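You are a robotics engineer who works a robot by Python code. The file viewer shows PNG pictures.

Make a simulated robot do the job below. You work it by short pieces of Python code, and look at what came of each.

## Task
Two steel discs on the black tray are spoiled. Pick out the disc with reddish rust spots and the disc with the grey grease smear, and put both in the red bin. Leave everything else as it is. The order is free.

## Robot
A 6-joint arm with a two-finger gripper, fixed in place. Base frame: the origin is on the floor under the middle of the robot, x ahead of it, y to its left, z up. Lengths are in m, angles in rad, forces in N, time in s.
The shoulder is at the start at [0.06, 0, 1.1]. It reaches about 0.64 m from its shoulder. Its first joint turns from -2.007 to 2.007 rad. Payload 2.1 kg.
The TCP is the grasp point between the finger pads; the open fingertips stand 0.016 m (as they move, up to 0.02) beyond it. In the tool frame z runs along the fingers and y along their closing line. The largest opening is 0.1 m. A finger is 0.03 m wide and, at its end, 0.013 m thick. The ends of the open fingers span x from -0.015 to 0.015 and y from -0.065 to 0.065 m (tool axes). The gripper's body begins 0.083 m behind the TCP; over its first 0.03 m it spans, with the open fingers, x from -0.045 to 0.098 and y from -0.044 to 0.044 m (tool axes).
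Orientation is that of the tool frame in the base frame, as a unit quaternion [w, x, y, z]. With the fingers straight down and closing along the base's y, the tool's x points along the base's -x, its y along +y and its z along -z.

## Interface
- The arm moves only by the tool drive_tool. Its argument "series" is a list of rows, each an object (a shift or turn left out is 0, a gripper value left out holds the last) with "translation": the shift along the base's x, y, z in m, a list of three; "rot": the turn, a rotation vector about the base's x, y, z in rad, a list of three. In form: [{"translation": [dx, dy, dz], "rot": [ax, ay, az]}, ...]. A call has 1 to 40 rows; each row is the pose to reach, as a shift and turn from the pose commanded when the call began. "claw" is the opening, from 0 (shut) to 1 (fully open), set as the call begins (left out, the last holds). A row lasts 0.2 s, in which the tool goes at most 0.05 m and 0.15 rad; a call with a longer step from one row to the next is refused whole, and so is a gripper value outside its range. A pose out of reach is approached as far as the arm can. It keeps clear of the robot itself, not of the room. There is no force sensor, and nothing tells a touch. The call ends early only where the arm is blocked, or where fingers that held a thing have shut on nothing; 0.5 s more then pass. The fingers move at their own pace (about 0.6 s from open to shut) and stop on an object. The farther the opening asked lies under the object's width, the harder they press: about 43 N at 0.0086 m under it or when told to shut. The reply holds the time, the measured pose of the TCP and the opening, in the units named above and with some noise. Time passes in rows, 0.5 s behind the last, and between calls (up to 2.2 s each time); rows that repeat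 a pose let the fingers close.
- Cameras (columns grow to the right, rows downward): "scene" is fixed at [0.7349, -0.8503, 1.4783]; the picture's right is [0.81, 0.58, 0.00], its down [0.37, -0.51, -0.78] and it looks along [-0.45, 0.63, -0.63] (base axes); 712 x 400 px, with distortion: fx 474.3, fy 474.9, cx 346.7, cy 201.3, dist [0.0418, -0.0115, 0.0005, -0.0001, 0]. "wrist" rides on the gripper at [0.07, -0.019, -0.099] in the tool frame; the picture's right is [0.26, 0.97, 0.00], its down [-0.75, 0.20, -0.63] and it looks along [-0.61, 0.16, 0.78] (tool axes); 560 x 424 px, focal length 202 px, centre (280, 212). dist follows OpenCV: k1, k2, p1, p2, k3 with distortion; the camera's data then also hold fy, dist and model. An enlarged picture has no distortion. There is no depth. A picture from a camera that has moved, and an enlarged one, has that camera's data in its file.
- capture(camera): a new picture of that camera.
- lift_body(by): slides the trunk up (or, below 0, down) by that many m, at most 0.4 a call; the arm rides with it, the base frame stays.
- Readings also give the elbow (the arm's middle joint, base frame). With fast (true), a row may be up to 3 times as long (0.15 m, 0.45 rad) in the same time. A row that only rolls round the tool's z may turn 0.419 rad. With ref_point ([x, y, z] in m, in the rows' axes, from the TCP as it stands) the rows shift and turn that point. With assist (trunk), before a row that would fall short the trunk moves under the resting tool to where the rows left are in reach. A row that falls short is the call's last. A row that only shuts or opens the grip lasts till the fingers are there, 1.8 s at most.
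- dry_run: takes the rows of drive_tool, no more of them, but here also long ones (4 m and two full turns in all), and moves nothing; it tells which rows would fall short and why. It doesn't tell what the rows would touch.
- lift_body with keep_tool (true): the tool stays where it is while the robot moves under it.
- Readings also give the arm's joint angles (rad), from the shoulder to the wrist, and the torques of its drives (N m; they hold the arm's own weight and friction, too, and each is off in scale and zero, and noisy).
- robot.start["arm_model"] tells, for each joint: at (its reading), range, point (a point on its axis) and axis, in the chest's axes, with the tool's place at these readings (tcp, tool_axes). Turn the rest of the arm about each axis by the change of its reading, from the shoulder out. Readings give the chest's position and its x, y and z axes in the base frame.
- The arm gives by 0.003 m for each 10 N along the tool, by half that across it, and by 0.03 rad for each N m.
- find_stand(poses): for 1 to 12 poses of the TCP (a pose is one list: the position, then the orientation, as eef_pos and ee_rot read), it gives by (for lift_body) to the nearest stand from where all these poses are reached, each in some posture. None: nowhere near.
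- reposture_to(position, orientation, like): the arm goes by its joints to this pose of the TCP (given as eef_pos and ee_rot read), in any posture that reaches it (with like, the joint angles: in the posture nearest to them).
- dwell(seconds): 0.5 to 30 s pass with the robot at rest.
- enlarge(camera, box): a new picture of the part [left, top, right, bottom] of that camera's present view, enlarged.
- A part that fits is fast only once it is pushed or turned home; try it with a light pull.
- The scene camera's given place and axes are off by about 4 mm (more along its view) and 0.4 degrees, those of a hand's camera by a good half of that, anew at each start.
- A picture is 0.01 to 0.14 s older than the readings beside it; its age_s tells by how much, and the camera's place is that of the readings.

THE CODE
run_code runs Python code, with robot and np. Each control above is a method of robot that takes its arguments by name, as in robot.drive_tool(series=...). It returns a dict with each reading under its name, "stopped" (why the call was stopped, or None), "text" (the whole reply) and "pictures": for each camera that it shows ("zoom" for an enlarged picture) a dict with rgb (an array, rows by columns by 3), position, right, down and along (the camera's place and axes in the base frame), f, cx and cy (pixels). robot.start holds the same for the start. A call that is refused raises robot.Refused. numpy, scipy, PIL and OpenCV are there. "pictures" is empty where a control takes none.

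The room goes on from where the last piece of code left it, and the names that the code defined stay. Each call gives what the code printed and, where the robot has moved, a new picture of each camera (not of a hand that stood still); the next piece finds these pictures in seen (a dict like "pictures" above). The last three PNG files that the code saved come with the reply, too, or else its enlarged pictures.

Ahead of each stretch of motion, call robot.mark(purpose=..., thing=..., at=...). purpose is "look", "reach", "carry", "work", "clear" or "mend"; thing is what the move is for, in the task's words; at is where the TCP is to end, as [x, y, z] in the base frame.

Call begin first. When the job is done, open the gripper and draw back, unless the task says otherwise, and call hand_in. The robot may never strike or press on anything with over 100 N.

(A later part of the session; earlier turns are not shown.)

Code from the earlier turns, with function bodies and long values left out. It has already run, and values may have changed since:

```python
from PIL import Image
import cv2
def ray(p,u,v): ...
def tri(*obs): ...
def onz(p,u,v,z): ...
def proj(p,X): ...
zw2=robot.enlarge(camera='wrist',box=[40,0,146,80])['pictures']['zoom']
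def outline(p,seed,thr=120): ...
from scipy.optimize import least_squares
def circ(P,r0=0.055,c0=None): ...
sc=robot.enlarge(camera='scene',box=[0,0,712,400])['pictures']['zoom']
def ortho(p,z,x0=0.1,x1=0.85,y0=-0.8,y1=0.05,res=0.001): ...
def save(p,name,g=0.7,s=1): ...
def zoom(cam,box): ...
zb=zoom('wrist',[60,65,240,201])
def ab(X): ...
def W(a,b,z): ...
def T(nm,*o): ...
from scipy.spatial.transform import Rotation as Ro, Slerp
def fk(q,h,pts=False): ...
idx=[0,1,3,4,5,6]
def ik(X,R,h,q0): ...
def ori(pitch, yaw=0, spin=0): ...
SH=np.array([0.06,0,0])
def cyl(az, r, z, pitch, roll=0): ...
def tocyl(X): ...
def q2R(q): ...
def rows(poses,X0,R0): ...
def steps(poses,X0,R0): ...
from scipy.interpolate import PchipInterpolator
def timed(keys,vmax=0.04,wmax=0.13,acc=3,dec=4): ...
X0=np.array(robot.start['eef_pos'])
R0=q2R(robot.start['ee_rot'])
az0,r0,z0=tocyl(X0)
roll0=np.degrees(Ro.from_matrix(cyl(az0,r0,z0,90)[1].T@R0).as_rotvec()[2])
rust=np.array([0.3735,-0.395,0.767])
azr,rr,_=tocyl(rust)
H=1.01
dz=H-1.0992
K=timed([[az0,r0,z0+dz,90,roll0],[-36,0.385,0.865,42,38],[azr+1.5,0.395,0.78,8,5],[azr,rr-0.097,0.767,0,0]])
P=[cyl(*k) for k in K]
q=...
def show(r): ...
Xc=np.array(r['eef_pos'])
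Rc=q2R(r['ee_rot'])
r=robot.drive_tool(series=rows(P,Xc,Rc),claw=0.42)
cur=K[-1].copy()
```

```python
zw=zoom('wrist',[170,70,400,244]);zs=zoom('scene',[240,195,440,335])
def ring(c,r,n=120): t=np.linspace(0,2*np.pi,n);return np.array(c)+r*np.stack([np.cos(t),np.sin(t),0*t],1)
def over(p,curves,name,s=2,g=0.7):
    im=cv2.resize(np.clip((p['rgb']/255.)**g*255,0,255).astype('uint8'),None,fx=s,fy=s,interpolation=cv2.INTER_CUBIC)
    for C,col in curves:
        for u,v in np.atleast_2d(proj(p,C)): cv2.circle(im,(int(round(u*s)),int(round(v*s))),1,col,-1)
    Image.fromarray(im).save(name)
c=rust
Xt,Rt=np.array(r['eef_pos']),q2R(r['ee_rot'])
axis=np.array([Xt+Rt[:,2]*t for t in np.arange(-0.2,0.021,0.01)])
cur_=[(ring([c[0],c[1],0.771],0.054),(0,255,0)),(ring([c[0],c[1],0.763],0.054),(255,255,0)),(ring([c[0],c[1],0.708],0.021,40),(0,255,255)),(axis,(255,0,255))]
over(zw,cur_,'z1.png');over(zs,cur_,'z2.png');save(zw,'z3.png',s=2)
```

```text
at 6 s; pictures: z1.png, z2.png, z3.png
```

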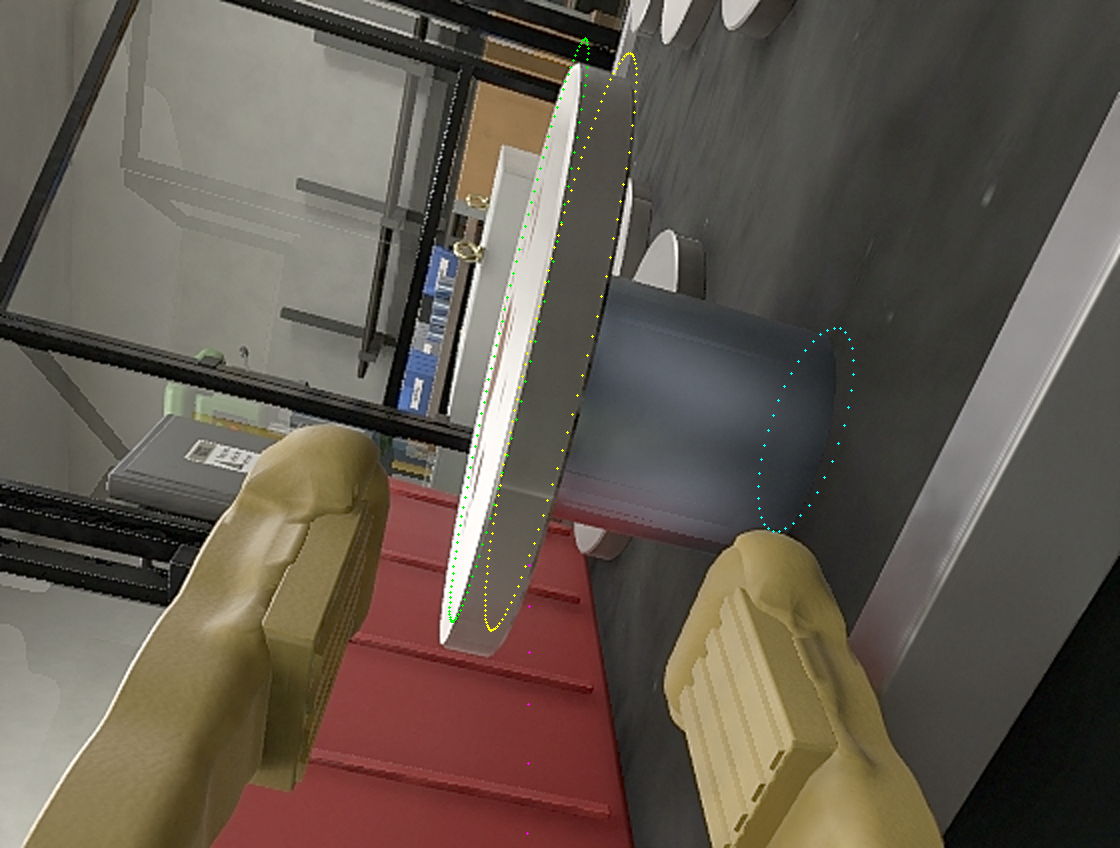

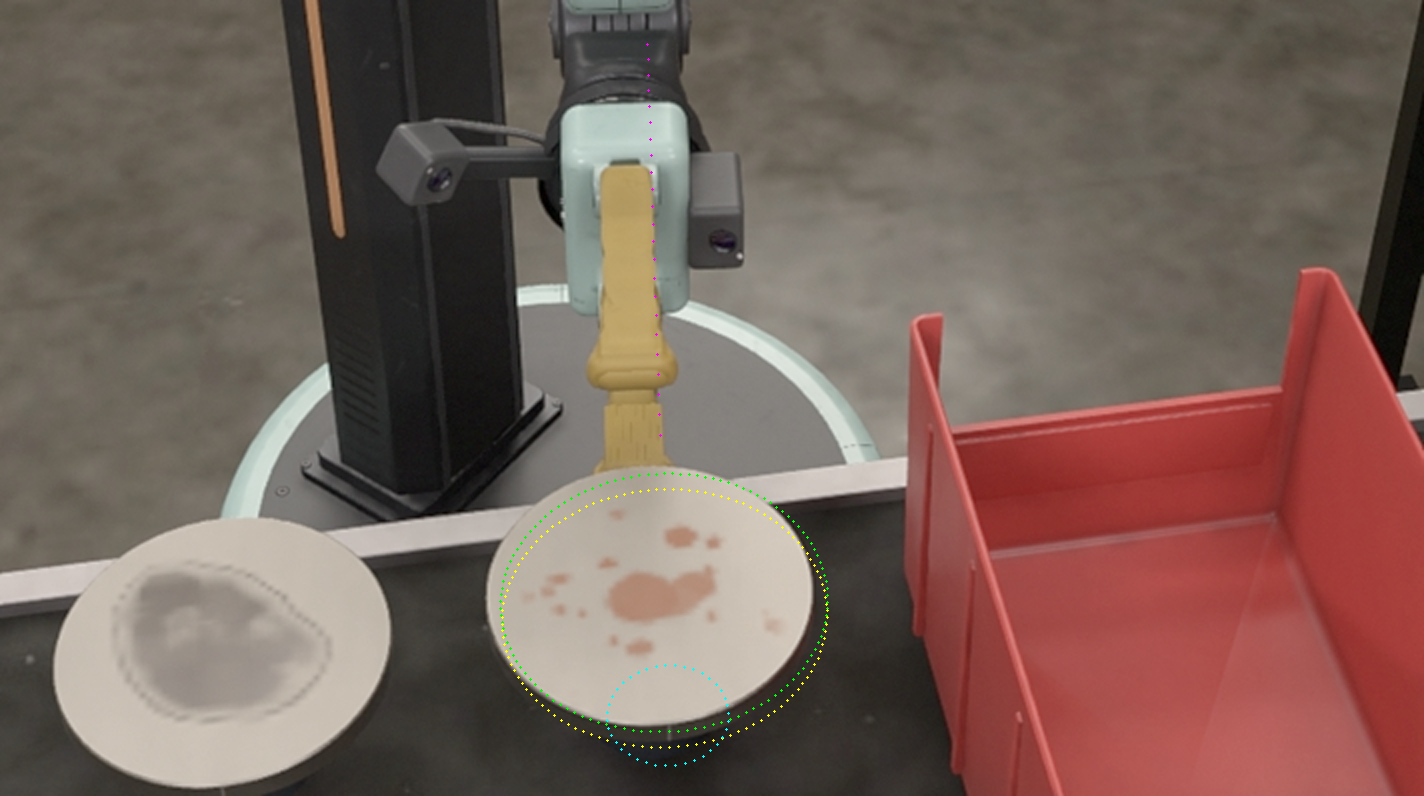

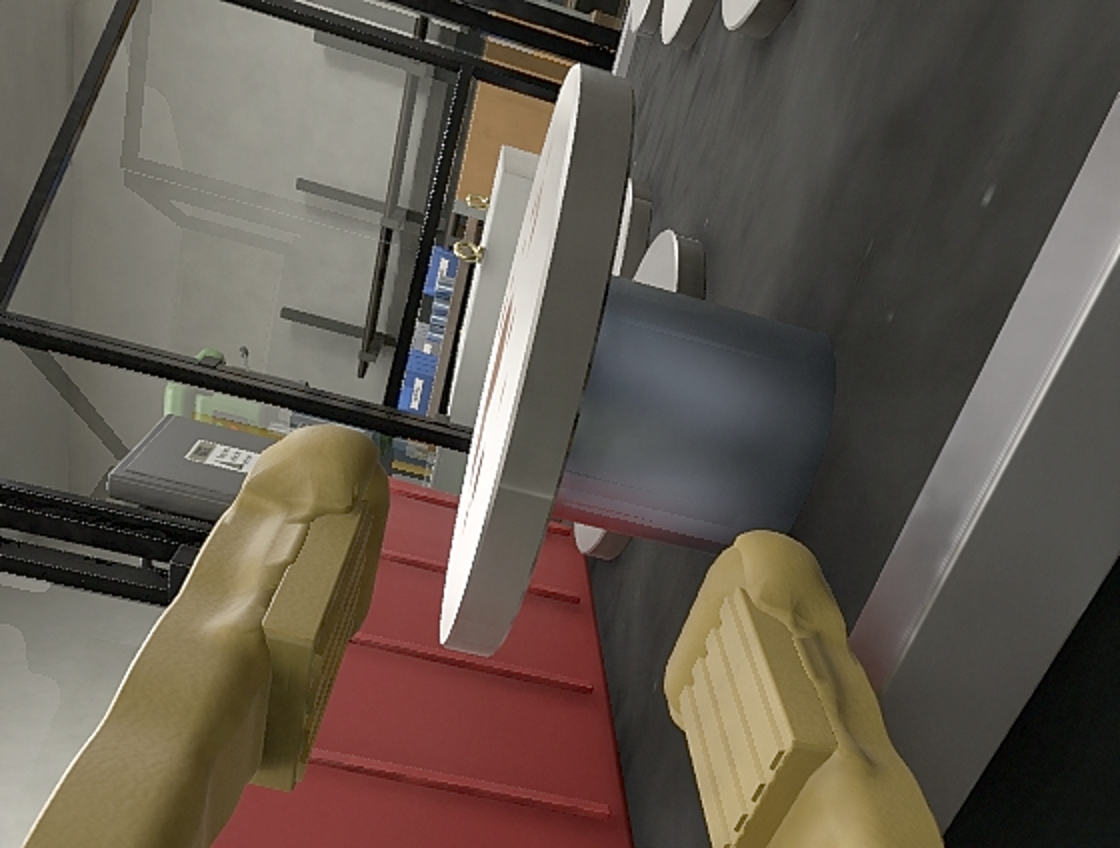

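```python
def fitdisc(p,top,bot,c0,r=0.054,s=2):
    def f(x):
        out=[]
        for pts,z in((top,x[2]),(bot,x[3])):
            C=proj(p,ring([x[0],x[1],z],r,3000))*s
            out+=[np.min(np.linalg.norm(C-q,axis=1)) for q in np.array(pts)]
        return out
    s_=least_squares(f,[c0[0],c0[1],0.772,0.762],diff_step=1e-4,x_scale=0.001);return s_.x,np.round(s_.fun,1)
top=[(579,64),(578,130),(557,250),(528,380),(503,485),(468,595),(443,646),(441,615),(457,515),(478,410),(505,300),(537,175),(562,90)]
bot=[(625,76),(633,110),(624,200),(603,320),(577,420),(555,498),(525,595),(490,656)]
for rad in (0.054,0.055):
    x,e=fitdisc(zw,top,bot,rust+[0.003,0.002,0],rad);print(x,e,tocyl([x[0],x[1],0]))
x,e=fitdisc(zw,top,bot,rust+[0.003,0.002,0])
for uv in [(612,277),(815,331),(558,519),(715,553)]:
    o,d=ray(zw,uv[0]/2,uv[1]/2);d2=d[:2]/np.linalg.norm(d[:2]);w=x[:2]-o[:2];print('post r',d2[0]*w[1]-d2[1]*w[0])
c=outline(zw2,(400,280),120);c=c[c[:,1]>3]
print('first wrist view',circ([onz(zw2,u,v,x[2]) for u,v in c],c0=x[:2]))
for z in (0.708,0.711,0.714): print(z,[round(np.linalg.norm(onz(zw,u/2,v/2,z)[:2]-x[:2]),4) for u,v in [(836,380),(826,445),(805,505)]])
for nm,uv,z in [('postL',(521,112),0.836),('postR',(852,500),0.836),('frontL',(476,76),.836),('backL',(43,493),.836),('backR',(442,810),.836),('lipL',(613,92),.78),('lipR',(895,444),.78)]:
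    print(nm,ab(onz(zb,uv[0]/2,uv[1]/2,z)))
zw3=zoom('wrist',[180,200,380,352]);save(zw3,'z1.png',s=2)
```

```text
[ 0.3723 -0.3891  0.7714  0.7627] [2.  2.5 3.2 2.4 3.1 0.7 1.1 3.5 3.  3.  0.9 0.9 1.8 1.  1.6 0.4 2.  0.2 0.5 1.3 0.9] (np.float64(-51.24334024952692), np.float64(0.49891468016819274), np.float64(0.0))
[ 0.375  -0.3906  0.7712  0.7624] [2.3 2.4 3.1 2.4 3.  0.8 0.6 3.4 2.9 2.9 0.9 0.8 1.7 0.3 1.8 0.4 1.9 0.3 0.6 1.2 1.7] (np.float64(-51.11214584368495), np.float64(0.5018233956434781), np.float64(0.0))
post r 0.022804131196223487
post r 0.0233512287161574
post r -0.02401037419251112
post r -0.023354627131104325
first wrist view (array([ 0.3752, -0.3898,  0.054 ]), np.float64(0.00012))
0.708 [np.float64(0.0164), np.float64(0.0118), np.float64(0.0139)]
0.711 [np.float64(0.02), np.float64(0.0191), np.float64(0.0201)]
0.714 [np.float64(0.0256), np.float64(0.0266), np.float64(0.027)]
postL [0.4941 0.0968 0.836 ]
postR [0.4938 0.2239 0.836 ]
frontL [0.4975 0.0852 0.836 ]
backL [0.726  0.0873 0.836 ]
backR [0.726  0.2346 0.836 ]
lipL [0.4955 0.0973 0.78  ]
lipR [0.4959 0.2231 0.78  ]
at 6 s; pictures: z1.png
```

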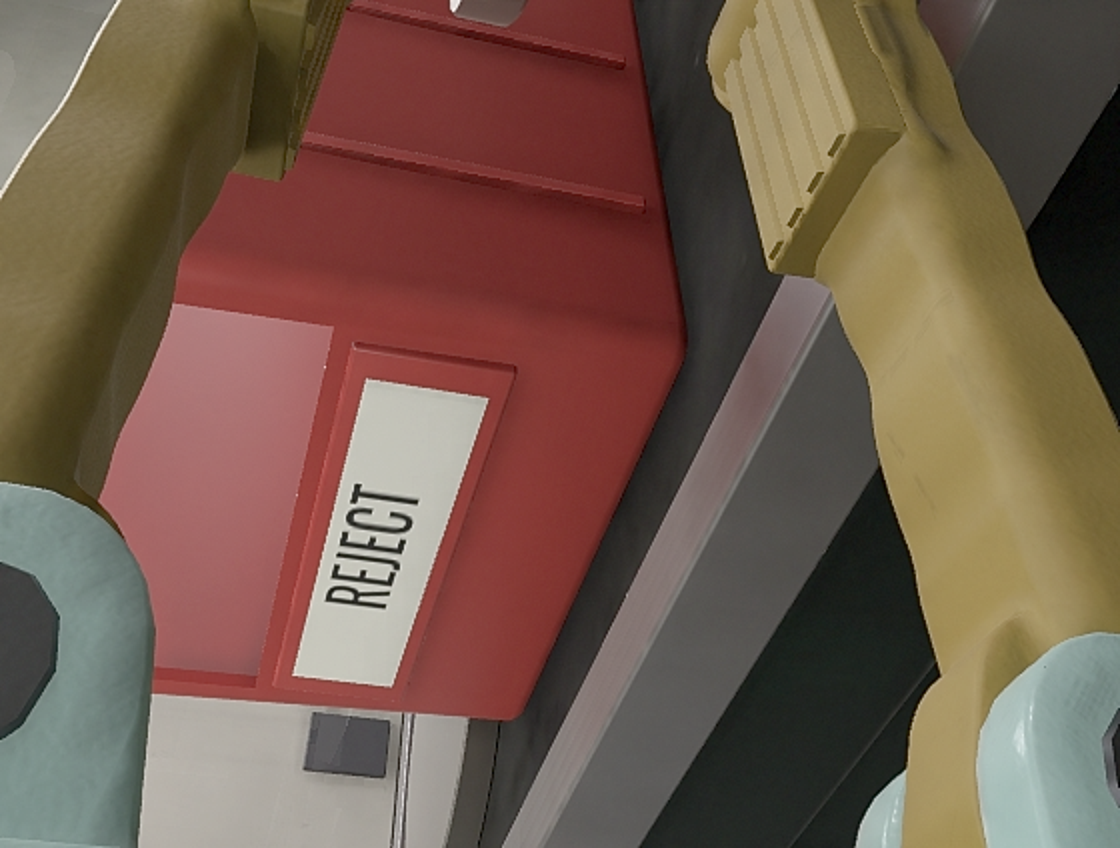

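```python
def go(keys,claw=None,**kw):
    global cur
    K=timed([cur]+list(keys),**kw);P=[cyl(*k) for k in K]
    a={} if claw is None else {'claw':claw}
    r=robot.drive_tool(series=rows(P,*cyl(*cur)),**a);cur=K[-1].copy();show(r)
    print('err',np.array(r['eef_pos'])-P[-1][0],Ro.from_matrix(q2R(r['ee_rot'])@P[-1][1].T).as_rotvec(),len(P))
    return r
rust=np.array([0.374,-0.3898,0.767]);azr,rr,_=tocyl(rust)
k=[azr,rr-0.048,0.7675,0,0]
robot.mark(purpose='reach',thing='disc with reddish rust spots',at=cyl(*k)[0].round(4).tolist())
r=go([k],vmax=0.022,acc=2,dec=3)
zw=zoom('wrist',[170,70,400,280]);zs=zoom('scene',[240,195,440,335])
cur_=[(ring([*rust[:2],0.7718],0.054),(0,255,0)),(ring([*rust[:2],0.762],0.054),(255,255,0)),(ring([*rust[:2],0.712],0.0235,40),(0,255,255))]
over(zw,cur_,'z1.png');save(zs,'z2.png',s=2)
```

```text
{'stopped': None, 't': 7.2, 'eef_pos': [0.3443, -0.3534, 0.7669], 'ee_rot': [0.233, -0.233, 0.668, -0.667], 'grip_width': 0.0425, 'joint angles': [0.887, 1.616, 0.0, 1.593, 0.012, -1.639, -1.569], 'joint torques': [-0.29, -5.07, -0.09, -2.48, 0.06, -0.93, -0.06], 'chest position': [-0.0002, 0.0006, 1.0104]}
ab [ 0.4933 -0.0064  0.7669] cyl [-51.1843   0.4536   0.7669]
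err [ 0.0004 -0.001  -0.0006] [ 0.0013  0.0005 -0.0064] 5
at 7 s; pictures: scene, wrist, z1.png, z2.png
```

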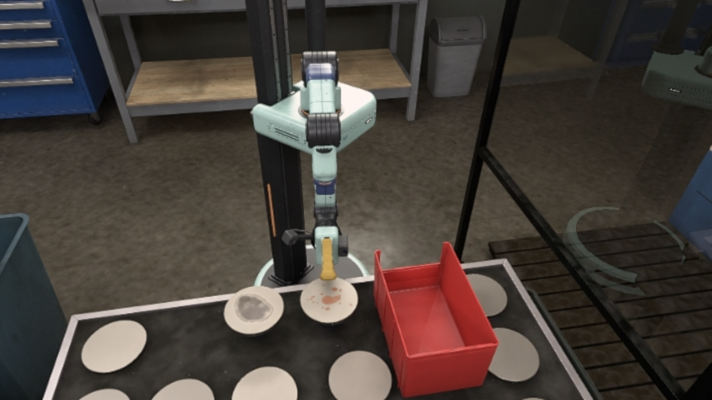

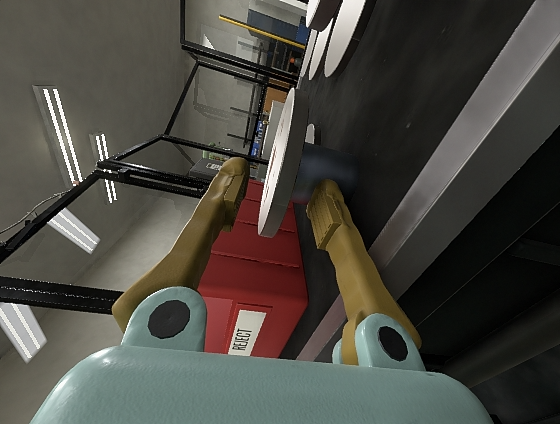

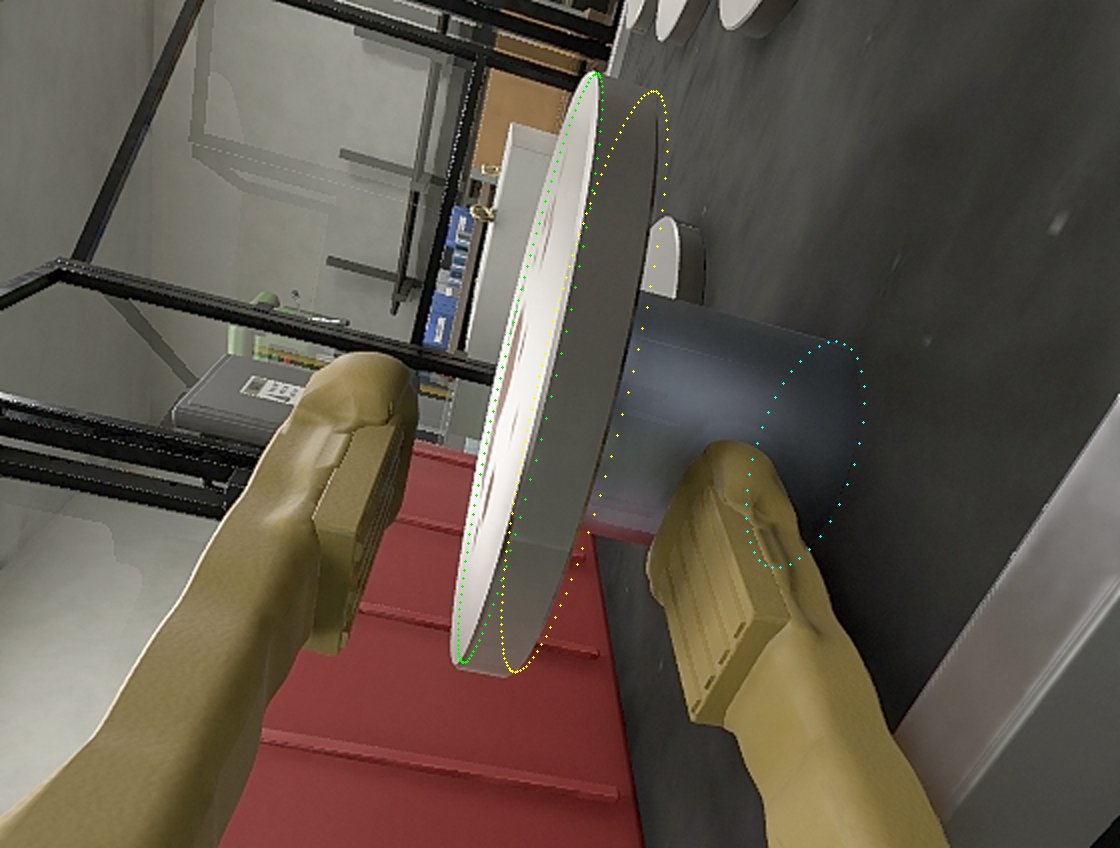

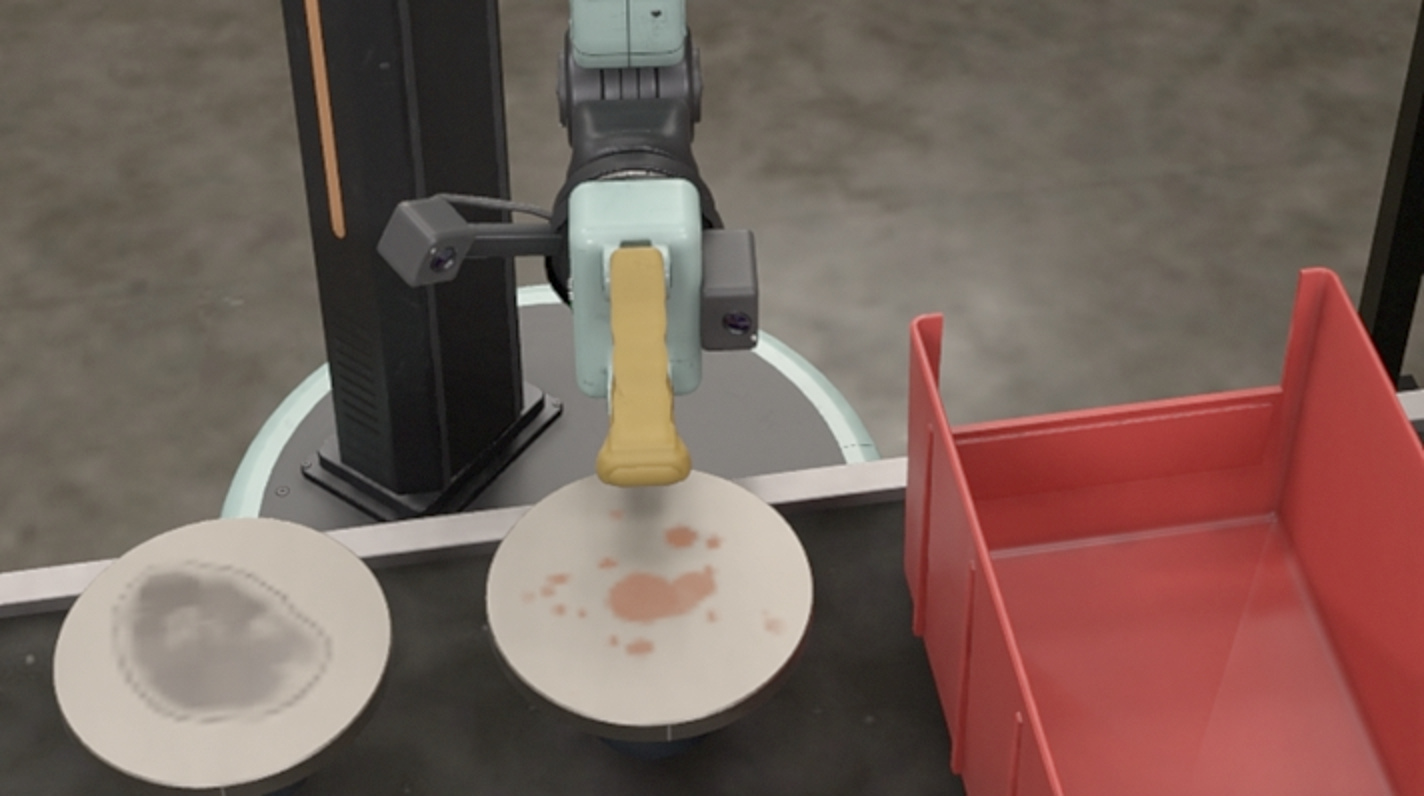

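```python
r=robot.drive_tool(series=[{}],claw=0);show(r)
def boxpts(x,y,z,n=7): return np.array(np.meshgrid(np.linspace(*x,n),np.linspace(*y,n),np.linspace(*z,n))).reshape(3,-1).T
def toolpts(op,disc=True):
    d={'body':boxpts((-0.045,0.025),(-0.044,0.044),(-0.083,-0.2),14),'cam':boxpts((0.02,0.098),(-0.044,0.004),(-0.083,-0.13),14)}
    F=[]
    for sg in(-1,1):
        for t in np.linspace(0,1,25):
            zz=-0.083+t*(0.103-0.04*op);yo=0.044*(1-t)+t*(op/2+0.015)
            F.append(boxpts((-0.015,0.015),(sg*yo,sg*(yo-0.014)),(zz,zz),3))
    d['fing']=np.vstack(F)
    if disc:
        t=np.linspace(0,2*np.pi,90)
        d['disc']=np.vstack([np.stack([q*np.cos(t),0*t+y,0.047+q*np.sin(t)],1) for y in(-0.0045,0.0045) for q in np.linspace(0.005,0.054,10)])
    return d
BOX={'L':((0.494,0.726),(0.084,0.092),(0.71,0.836)),'R':((0.494,0.726),(0.229,0.237),(0.71,0.836)),'back':((0.712,0.726),(0.086,0.235),(0.71,0.836)),'lip':((0.492,0.501),(0.086,0.235),(0.71,0.78)),'pL':((0.493,0.5),(0.086,0.097),(0.71,0.836)),'pR':((0.493,0.5),(0.2235,0.235),(0.71,0.836)),'floor':((0.448,1),(-0.5,0.39),(0.6,0.714)),'rim':((0.448,0.462),(-0.5,0.39),(0.6,0.72)),'grease':((0.486,0.594),(-0.205,-0.097),(0.762,0.772)),'post1':((0.516,0.564),(-0.035,0.013),(0.71,0.762))}
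def clear(X,R,tp,skip=()):
    best=[]
    for n,p in tp.items():
        Q=ab(p@R.T+X)
        for m,b in BOX.items():
            if m in skip: continue
            b=np.array(b);d=np.linalg.norm(np.maximum(0,np.maximum(b[:,0]-Q,Q-b[:,1])),axis=1).min();best.append((round(float(d),3),n,m))
    return sorted(best)[:2]
def check(keys,tp,skip=(),start=None,**kw):
    st=cur if start is None else np.array(start,float)
    K=timed([st]+list(keys),**kw);q=r['joint angles']
    for k in K:
        X,R=cyl(*k);q,e=ik(X,R,H,q);print(ab(X),k[3].round(),q[idx].round(2),round(e,3),clear(X,R,tp,skip))
    if start is None: print(robot.dry_run(series=rows([cyl(*k) for k in K],*cyl(*cur)))['text'])
azb=-33.05
keys=[[azr,0.4525,0.80,0,0],[azr+3,0.458,0.866,2,0],[-40,0.485,0.895,13,0],[azb,0.52,0.875,30,0],[azb,0.546,0.803,47,0]]
check(keys,toolpts(0.009),vmax=0.03,wmax=0.1)
zw=zoom('wrist',[170,70,400,280]);over(zw,cur_,'z1.png')
```

```text
{'stopped': None, 't': 8.4, 'eef_pos': [0.3451, -0.353, 0.7686], 'ee_rot': [-0.236, 0.234, -0.667, 0.667], 'grip_width': 0.0099, 'joint angles': [0.89, 1.614, 0.0, 1.593, 0.003, -1.637, -1.569], 'joint torques': [0.28, -3.79, 0.08, -0.83, -0.03, -0.36, -0.07], 'chest position': [-0.0003, 0.0008, 1.0104]}
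ab [ 0.4936 -0.0056  0.7686] cyl [-51.074    0.4538   0.7686]
[ 0.4923 -0.006   0.7743] 0.0 [ 0.89  1.58  1.64  0.   -1.65 -1.57] 0.0 [(0.003, 'fing', 'post1'), (0.008, 'disc', 'post1')]
[ 0.4923 -0.006   0.7908] 0.0 [ 0.89  1.51  1.72  0.   -1.66 -1.57] 0.0 [(0.01, 'fing', 'post1'), (0.024, 'disc', 'post1')]
[ 0.4929 -0.0042  0.8168] 0.0 [ 0.89  1.39  1.84  0.   -1.65 -1.57] 0.0 [(0.035, 'fing', 'post1'), (0.039, 'disc', 'L')]
[0.4957 0.0045 0.8444] 1.0 [ 0.87  1.25  1.95  0.   -1.62 -1.57] 0.0 [(0.03, 'disc', 'L'), (0.042, 'disc', 'pL')]
[0.5006 0.0197 0.8685] 2.0 [ 0.83  1.12  2.03  0.   -1.53 -1.57] 0.0 [(0.029, 'disc', 'L'), (0.04, 'disc', 'pL')]
[0.5097 0.0429 0.8834] 6.0 [ 0.78  1.    2.05  0.   -1.38 -1.57] 0.0 [(0.034, 'fing', 'L'), (0.035, 'disc', 'L')]
[0.5195 0.0685 0.8927] 10.0 [ 0.73  0.9   2.03  0.   -1.19 -1.57] 0.0 [(0.032, 'fing', 'L'), (0.032, 'fing', 'pL')]
[0.5286 0.0932 0.8947] 15.0 [ 0.68  0.85  1.97  0.   -0.99 -1.57] 0.0 [(0.029, 'disc', 'L'), (0.035, 'fing', 'L')]
[0.5362 0.1179 0.8909] 20.0 [ 0.63  0.83  1.89  0.   -0.8  -1.57] 0.0 [(0.021, 'disc', 'L'), (0.033, 'fing', 'L')]
[0.5431 0.1393 0.8841] 25.0 [ 0.59  0.83  1.78  0.   -0.61 -1.57] 0.0 [(0.019, 'disc', 'L'), (0.033, 'disc', 'R')]
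[0.5513 0.1501 0.8749] 30.0 [ 0.58  0.86  1.64  0.   -0.41 -1.57] 0.0 [(0.017, 'disc', 'L'), (0.018, 'disc', 'R')]
[0.5604 0.1521 0.8588] 36.0 [ 0.58  0.93  1.48  0.   -0.21 -1.57] 0.0 [(0.014, 'disc', 'L'), (0.015, 'disc', 'R')]
[0.568  0.1537 0.8367] 41.0 [ 0.58  1.03  1.29  0.01 -0.05 -1.58] 0.0 [(0.014, 'disc', 'R'), (0.015, 'disc', 'L')]
[0.5729 0.1547 0.8185] 44.0 [ 0.58  1.12  1.14 -0.01  0.08 -1.57] 0.0 [(0.013, 'disc', 'R'), (0.016, 'disc', 'L')]
[0.5756 0.1553 0.8072] 46.0 [ 0.58  1.19  1.03 -0.    0.16 -1.57] 0.0 [(0.013, 'disc', 'R'), (0.015, 'body', 'pL')]
[0.5766 0.1555 0.803 ] 47.0 [ 0.58  1.21  0.98 -0.    0.19 -1.57] 0.0 [(0.012, 'disc', 'floor'), (0.013, 'disc', 'R')]
every row is in reach
at 8 s; pictures: scene, wrist, z1.png
```

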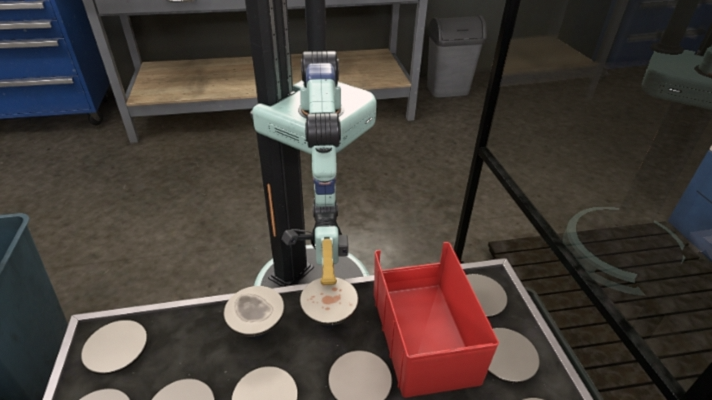

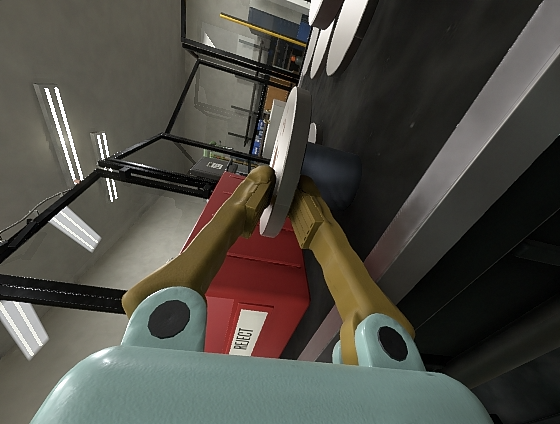

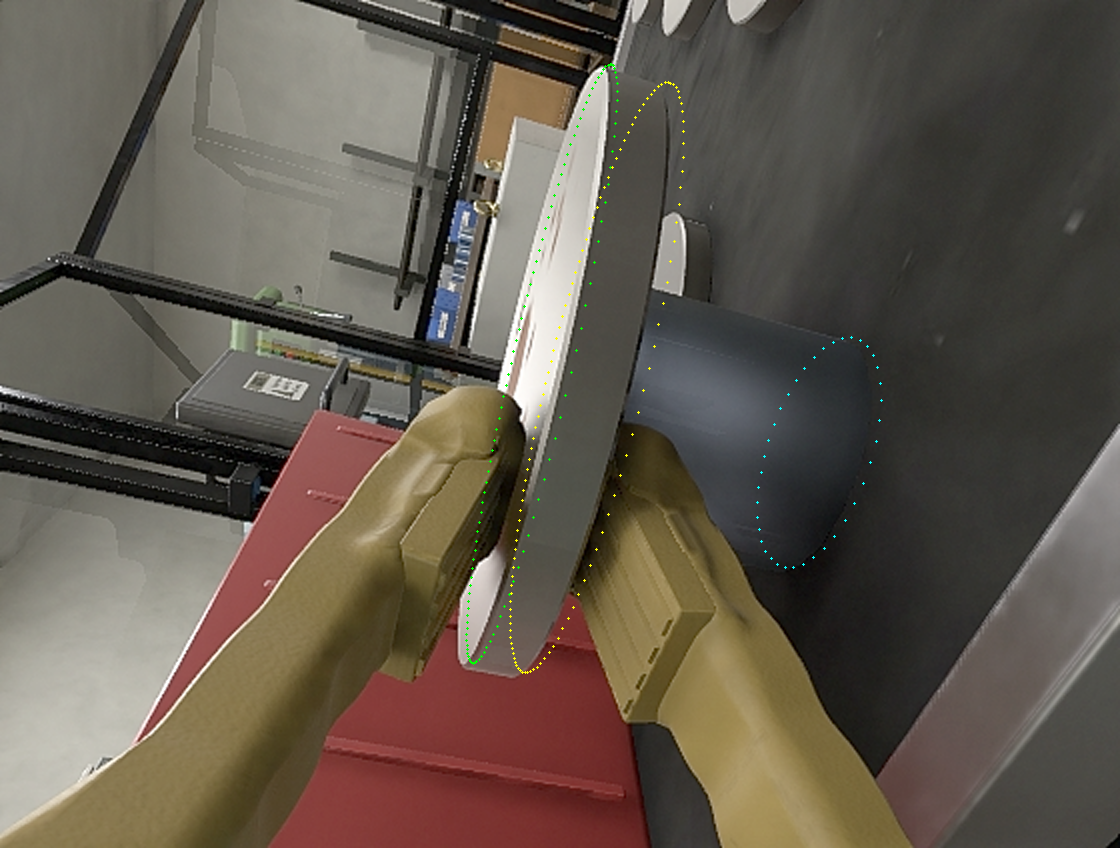

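```python
Xt,Rt=np.array(r['eef_pos']),q2R(r['ee_rot'])
def intool(p,u,v,x):
    o,d=ray(p,u/2,v/2);o=Rt.T@(o-Xt);d=Rt.T@d;return o+d*(x-o[0])/d[0]
for nm,uv,x in [('up front',(497,460),.0095),('up back',(435,552),.0095),('up back far',(414,680),-.0095),('low front',(612,490),.0095),('low back',(681,610),.0095),('low back far',(627,720),-.0095)]:
    print(nm,intool(zw,*uv,x))
zz=zoom('wrist',[230,155,350,260]);save(zz,'z1.png',s=2,g=0.55)
zs=zoom('scene',[260,240,400,330]);save(zs,'z2.png',s=2)
```

```text
up front [ 0.0095 -0.0091  0.0023]
up back [ 0.0095 -0.0156 -0.0213]
up back far [-0.0095 -0.0146 -0.0243]
low front [0.0095 0.0079 0.0013]
low back [ 0.0095  0.0151 -0.0226]
low back far [-0.0095  0.0145 -0.0245]
at 8 s; pictures: z1.png, z2.png
```

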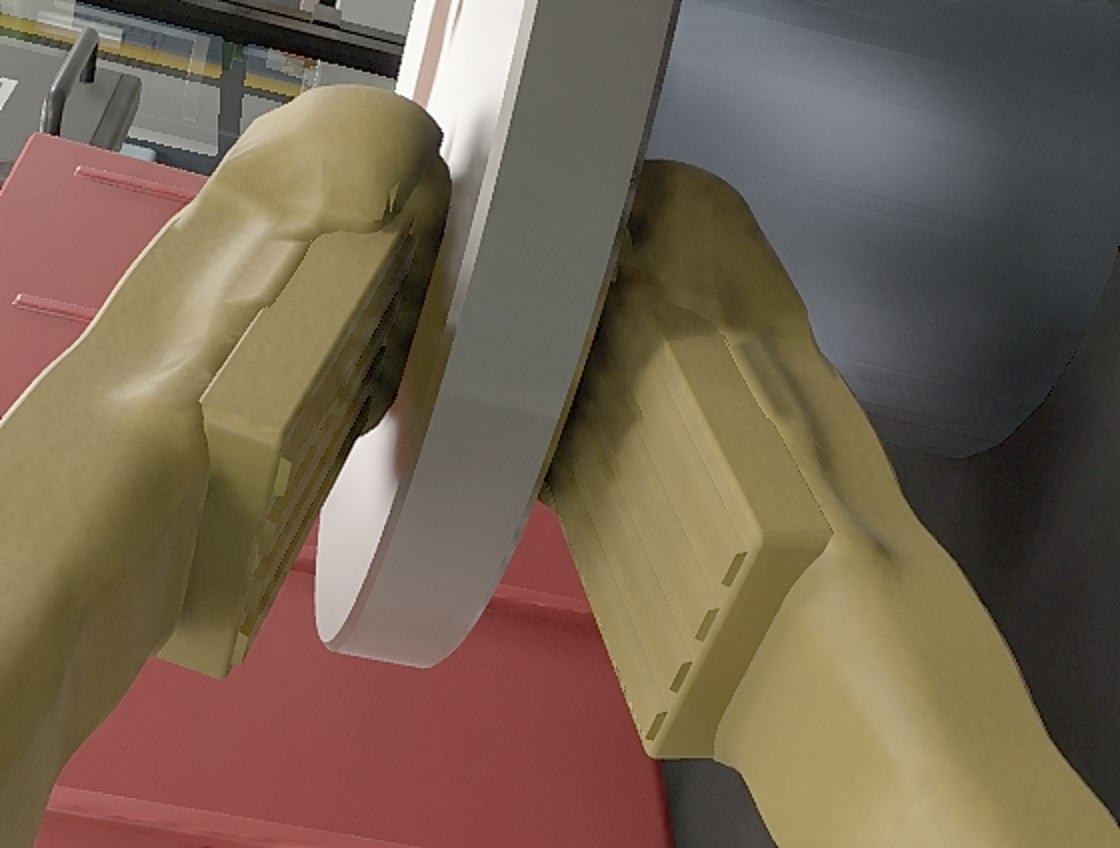

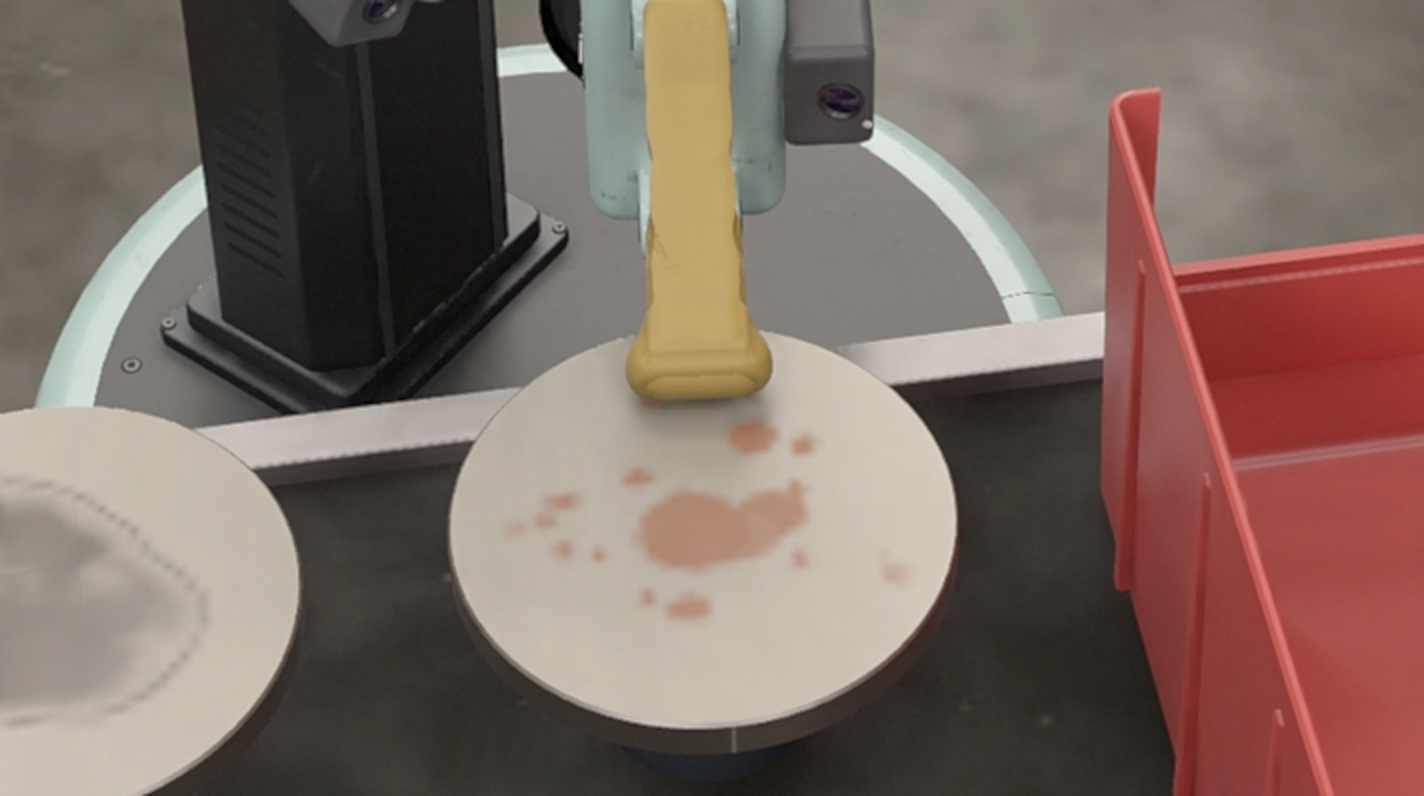

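```python
robot.mark(purpose='carry',thing='disc with reddish rust spots',at=cyl(azb,0.547,0.792,47)[0].round(4).tolist())
r=go([[azr,0.4525,0.812,0,0]],vmax=0.02,acc=3,dec=2)
Xt,Rt=np.array(r['eef_pos']),q2R(r['ee_rot'])
def heldring(sag,y,cz=0.047,cx=0,n=120):
    t=np.linspace(0,2*np.pi,n);p=np.stack([cx+0.054*np.cos(t),0*t+y,cz+0.054*np.sin(t)],1)
    pv=np.array([0,0,0.014]);p=(p-pv)@Ro.from_rotvec([-np.radians(sag),0,0]).as_matrix().T+pv
    return p@Rt.T+Xt
zw=zoom('wrist',[170,70,400,280]);over(zw,[(heldring(0,-0.0045),(0,255,0)),(heldring(0,0.0045),(255,255,0))],'z1.png')
zs=zoom('scene',[240,195,440,335]);save(zs,'z2.png',s=2)
```

```text
{'stopped': None, 't': 10.3, 'eef_pos': [0.3433, -0.3542, 0.8099], 'ee_rot': [0.233, -0.236, 0.671, -0.663], 'grip_width': 0.0099, 'joint angles': [0.897, 1.403, 0.0, 1.826, -0.003, -1.648, -1.571], 'joint torques': [0.14, -7.66, 0.02, -4.99, -0.01, -2.54, -0.07], 'chest position': [0.0008, -0.0014, 1.0102]}
ab [ 0.4932 -0.0077  0.8099] cyl [-51.3461   0.4536   0.8099]
err [-0.0006 -0.0018 -0.0021] [ 0.0093  0.0078 -0.002 ] 5
at 10 s; pictures: scene, wrist, z1.png, z2.png
```

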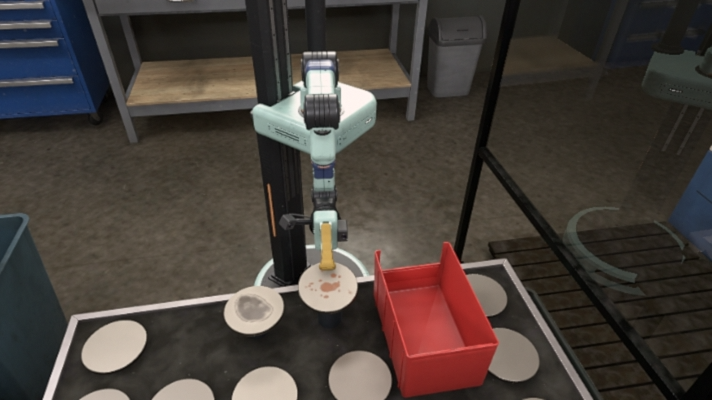

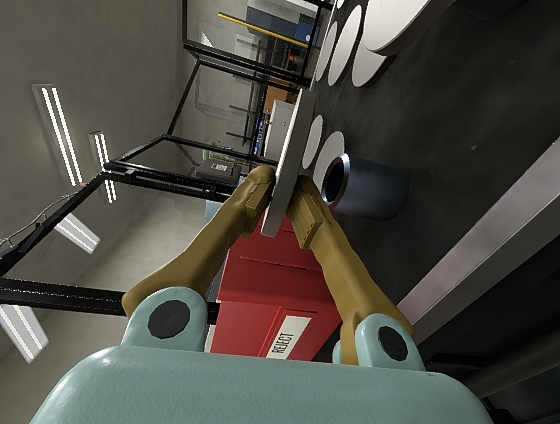

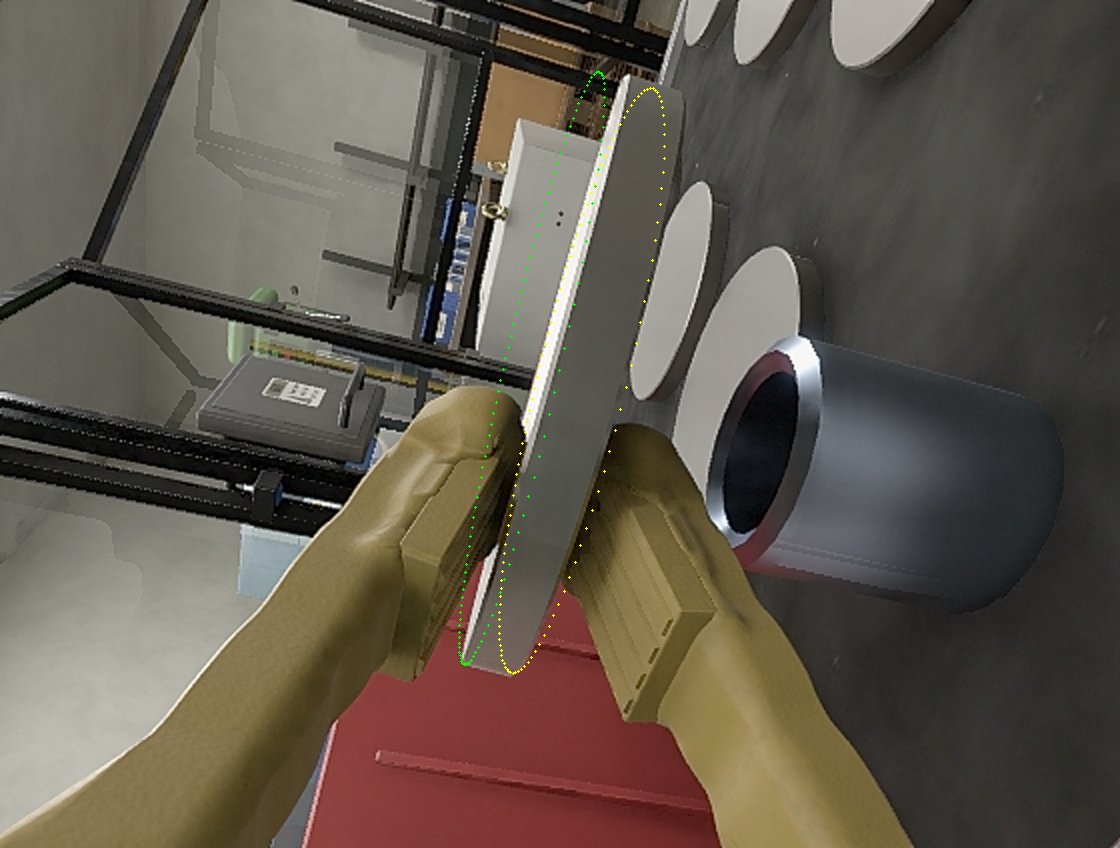

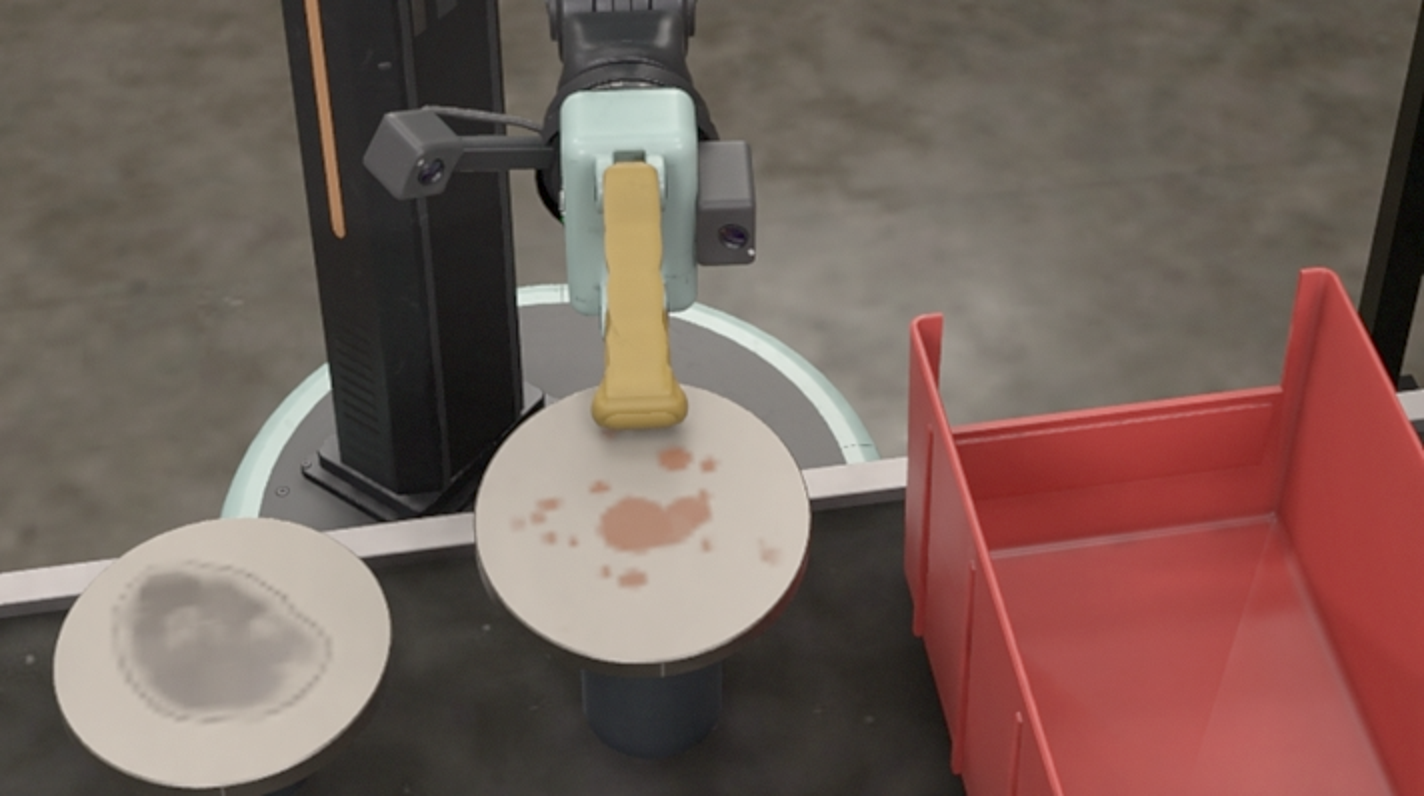

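```python
def sagged(sag):
    tp=toolpts(0.009);pv=np.array([0,0,0.014]);tp['disc']=(tp['disc']-pv)@Ro.from_rotvec([-np.radians(sag),0,0]).as_matrix().T+pv;return tp
zw=zoom('wrist',[170,70,400,280]);over(zw,[(heldring(6,-0.0045),(0,255,0)),(heldring(6,0.0045),(255,255,0))],'z1.png')
keys=[[azr+2,0.456,0.872,1,0],[-41,0.482,0.908,11,0],[azb,0.518,0.888,29,0],[azb,0.546,0.812,47,0]]
check(keys,sagged(15),vmax=0.028,wmax=0.09)
```

```text
[ 0.4924 -0.0058  0.8184] 0.0 [ 0.89  1.38  1.85  0.   -1.66 -1.57] 0.0 [(0.034, 'disc', 'post1'), (0.037, 'fing', 'post1')]
[ 0.493  -0.0039  0.8339] 0.0 [ 0.89  1.31  1.91  0.   -1.65 -1.57] 0.0 [(0.039, 'disc', 'L'), (0.048, 'disc', 'pL')]
[0.495  0.0026 0.8577] 1.0 [ 0.87  1.19  2.    0.   -1.61 -1.57] 0.0 [(0.033, 'disc', 'L'), (0.045, 'disc', 'pL')]
[0.4999 0.0165 0.8806] 2.0 [ 0.84  1.07  2.06  0.   -1.53 -1.57] 0.0 [(0.032, 'disc', 'L'), (0.05, 'disc', 'pL')]
[0.5087 0.0378 0.8957] 5.0 [ 0.79  0.96  2.08  0.   -1.38 -1.57] 0.0 [(0.032, 'disc', 'L'), (0.045, 'fing', 'L')]
[0.5179 0.0617 0.9057] 8.0 [ 0.74  0.87  2.06  0.   -1.21 -1.57] 0.0 [(0.03, 'disc', 'L'), (0.045, 'fing', 'L')]
[0.5265 0.0854 0.9077] 13.0 [ 0.7   0.81  2.01  0.   -1.03 -1.57] 0.0 [(0.024, 'disc', 'L'), (0.048, 'fing', 'L')]
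[0.5331 0.1091 0.9047] 17.0 [ 0.65  0.79  1.94  0.   -0.86 -1.57] 0.0 [(0.018, 'disc', 'L'), (0.044, 'fing', 'L')]
[0.5388 0.1308 0.8996] 22.0 [ 0.61  0.79  1.85  0.   -0.69 -1.57] 0.0 [(0.017, 'disc', 'L'), (0.046, 'disc', 'R')]
[0.545  0.1463 0.8924] 26.0 [ 0.58  0.8   1.74  0.   -0.51 -1.57] 0.0 [(0.019, 'disc', 'L'), (0.026, 'disc', 'R')]
[0.5533 0.1505 0.8827] 31.0 [ 0.58  0.84  1.61  0.   -0.33 -1.57] 0.0 [(0.015, 'disc', 'L'), (0.019, 'disc', 'R')]
[0.5614 0.1523 0.865 ] 36.0 [ 0.58  0.92  1.45  0.   -0.16 -1.57] 0.0 [(0.013, 'disc', 'L'), (0.016, 'disc', 'R')]
[0.5683 0.1537 0.8438] 41.0 [ 0.58  1.01  1.29  0.03 -0.01 -1.61] 0.0 [(0.014, 'disc', 'L'), (0.015, 'disc', 'R')]
[0.5729 0.1547 0.8267] 44.0 [ 0.58  1.1   1.14 -0.    0.1  -1.57] 0.0 [(0.014, 'disc', 'L'), (0.015, 'disc', 'R')]
[0.5756 0.1553 0.816 ] 46.0 [ 0.58  1.16  1.04 -0.    0.18 -1.57] 0.0 [(0.013, 'disc', 'floor'), (0.015, 'disc', 'L')]
[0.5766 0.1555 0.812 ] 47.0 [ 0.58  1.19  1.   -0.    0.21 -1.57] 0.0 [(0.009, 'disc', 'floor'), (0.014, 'disc', 'R')]
every row is in reach
at 10 s; pictures: scene, wrist, z1.png
```

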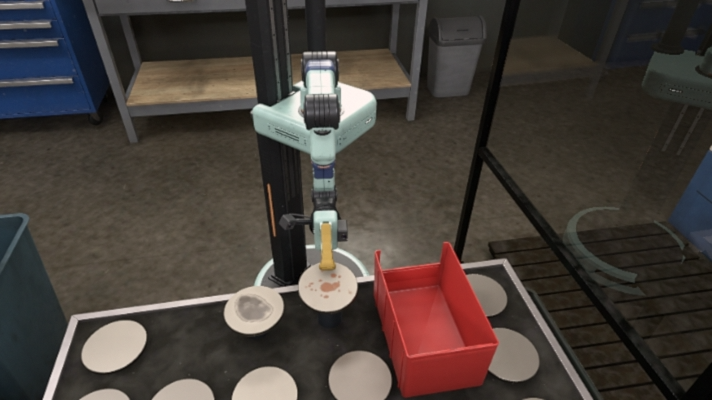

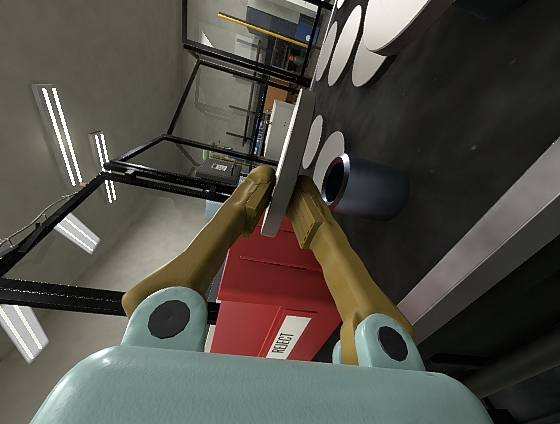

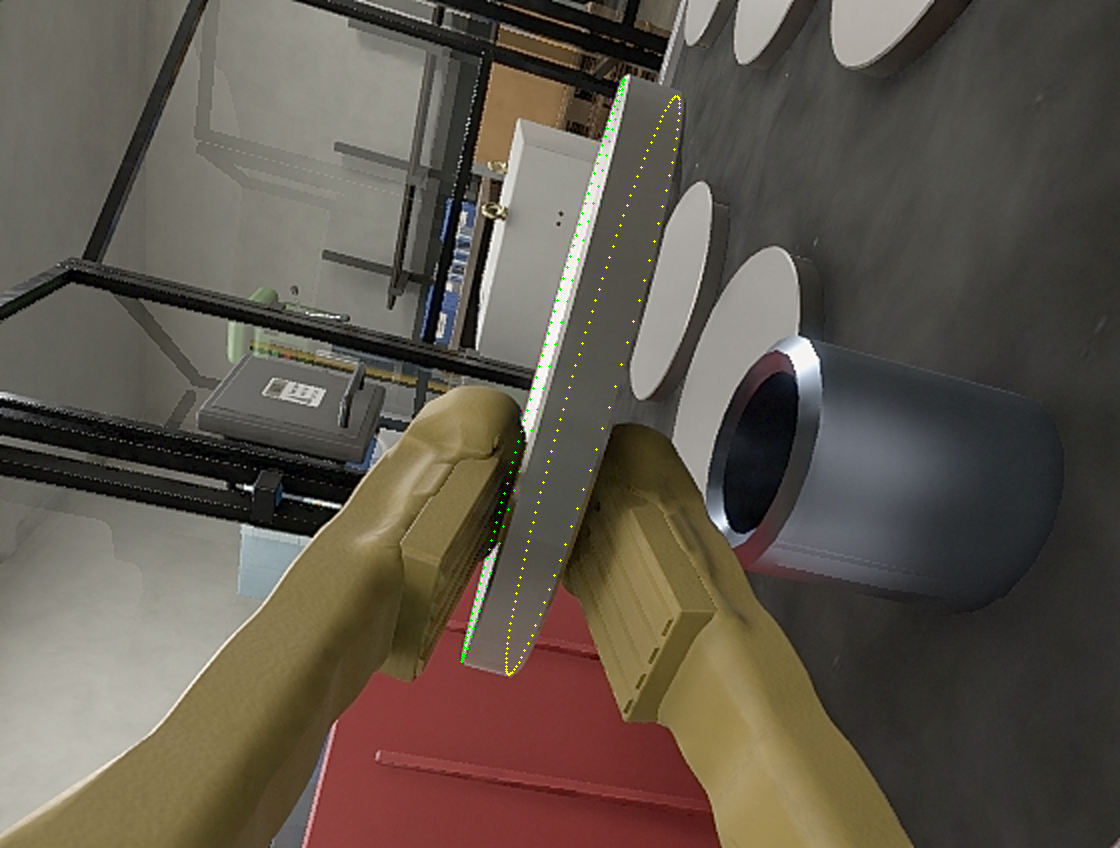

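```python
keys=[[azr+2,0.456,0.872,1,0],[-41,0.482,0.906,11,0],[azb,0.52,0.886,29,0],[azb,0.55,0.808,46,0]]
r=go(keys,vmax=0.028,wmax=0.09)
Xt,Rt=np.array(r['eef_pos']),q2R(r['ee_rot'])
def line(p,q,n=60): return np.linspace(W(*p),W(*q),n)
def rect(a0,a1,b0,b1,z): return np.vstack([line((a0,b0,z),(a1,b0,z)),line((a1,b0,z),(a1,b1,z)),line((a1,b1,z),(a0,b1,z)),line((a0,b1,z),(a0,b0,z))])
binl=[(rect(0.494,0.726,0.086,0.2346,0.836),(0,255,255)),(rect(0.499,0.722,0.094,0.228,0.714),(255,255,255))]
zw=zoom('wrist',[110,20,470,300]);over(zw,[(heldring(6,-0.0045),(0,255,0)),(heldring(6,0.0045),(255,255,0))]+binl,'z1.png')
zs=zoom('scene',[300,190,560,400]);save(zs,'z2.png',s=2)
print(heldring(6,0.0045)[:,2].min())
```

```text
{'stopped': None, 't': 14.0, 'eef_pos': [0.5204, -0.3006, 0.8072], 'ee_rot': [0.177, -0.441, 0.817, -0.326], 'grip_width': 0.0099, 'joint angles': [0.576, 1.206, 0.0, 0.979, -0.017, 0.194, -1.55], 'joint torques': [0.13, -10.04, 0.08, -8.26, -0.2, -1.8, 0.0], 'chest position': [0.0011, -0.0012, 1.0102]}
ab [0.5805 0.1554 0.8072] cyl [-33.1409   0.5498   0.8072]
err [-0.0006 -0.0006 -0.0008] [ 0.0056  0.0055 -0.0034] 16
0.725348708109357
at 14 s; pictures: scene, wrist, z1.png, z2.png
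```

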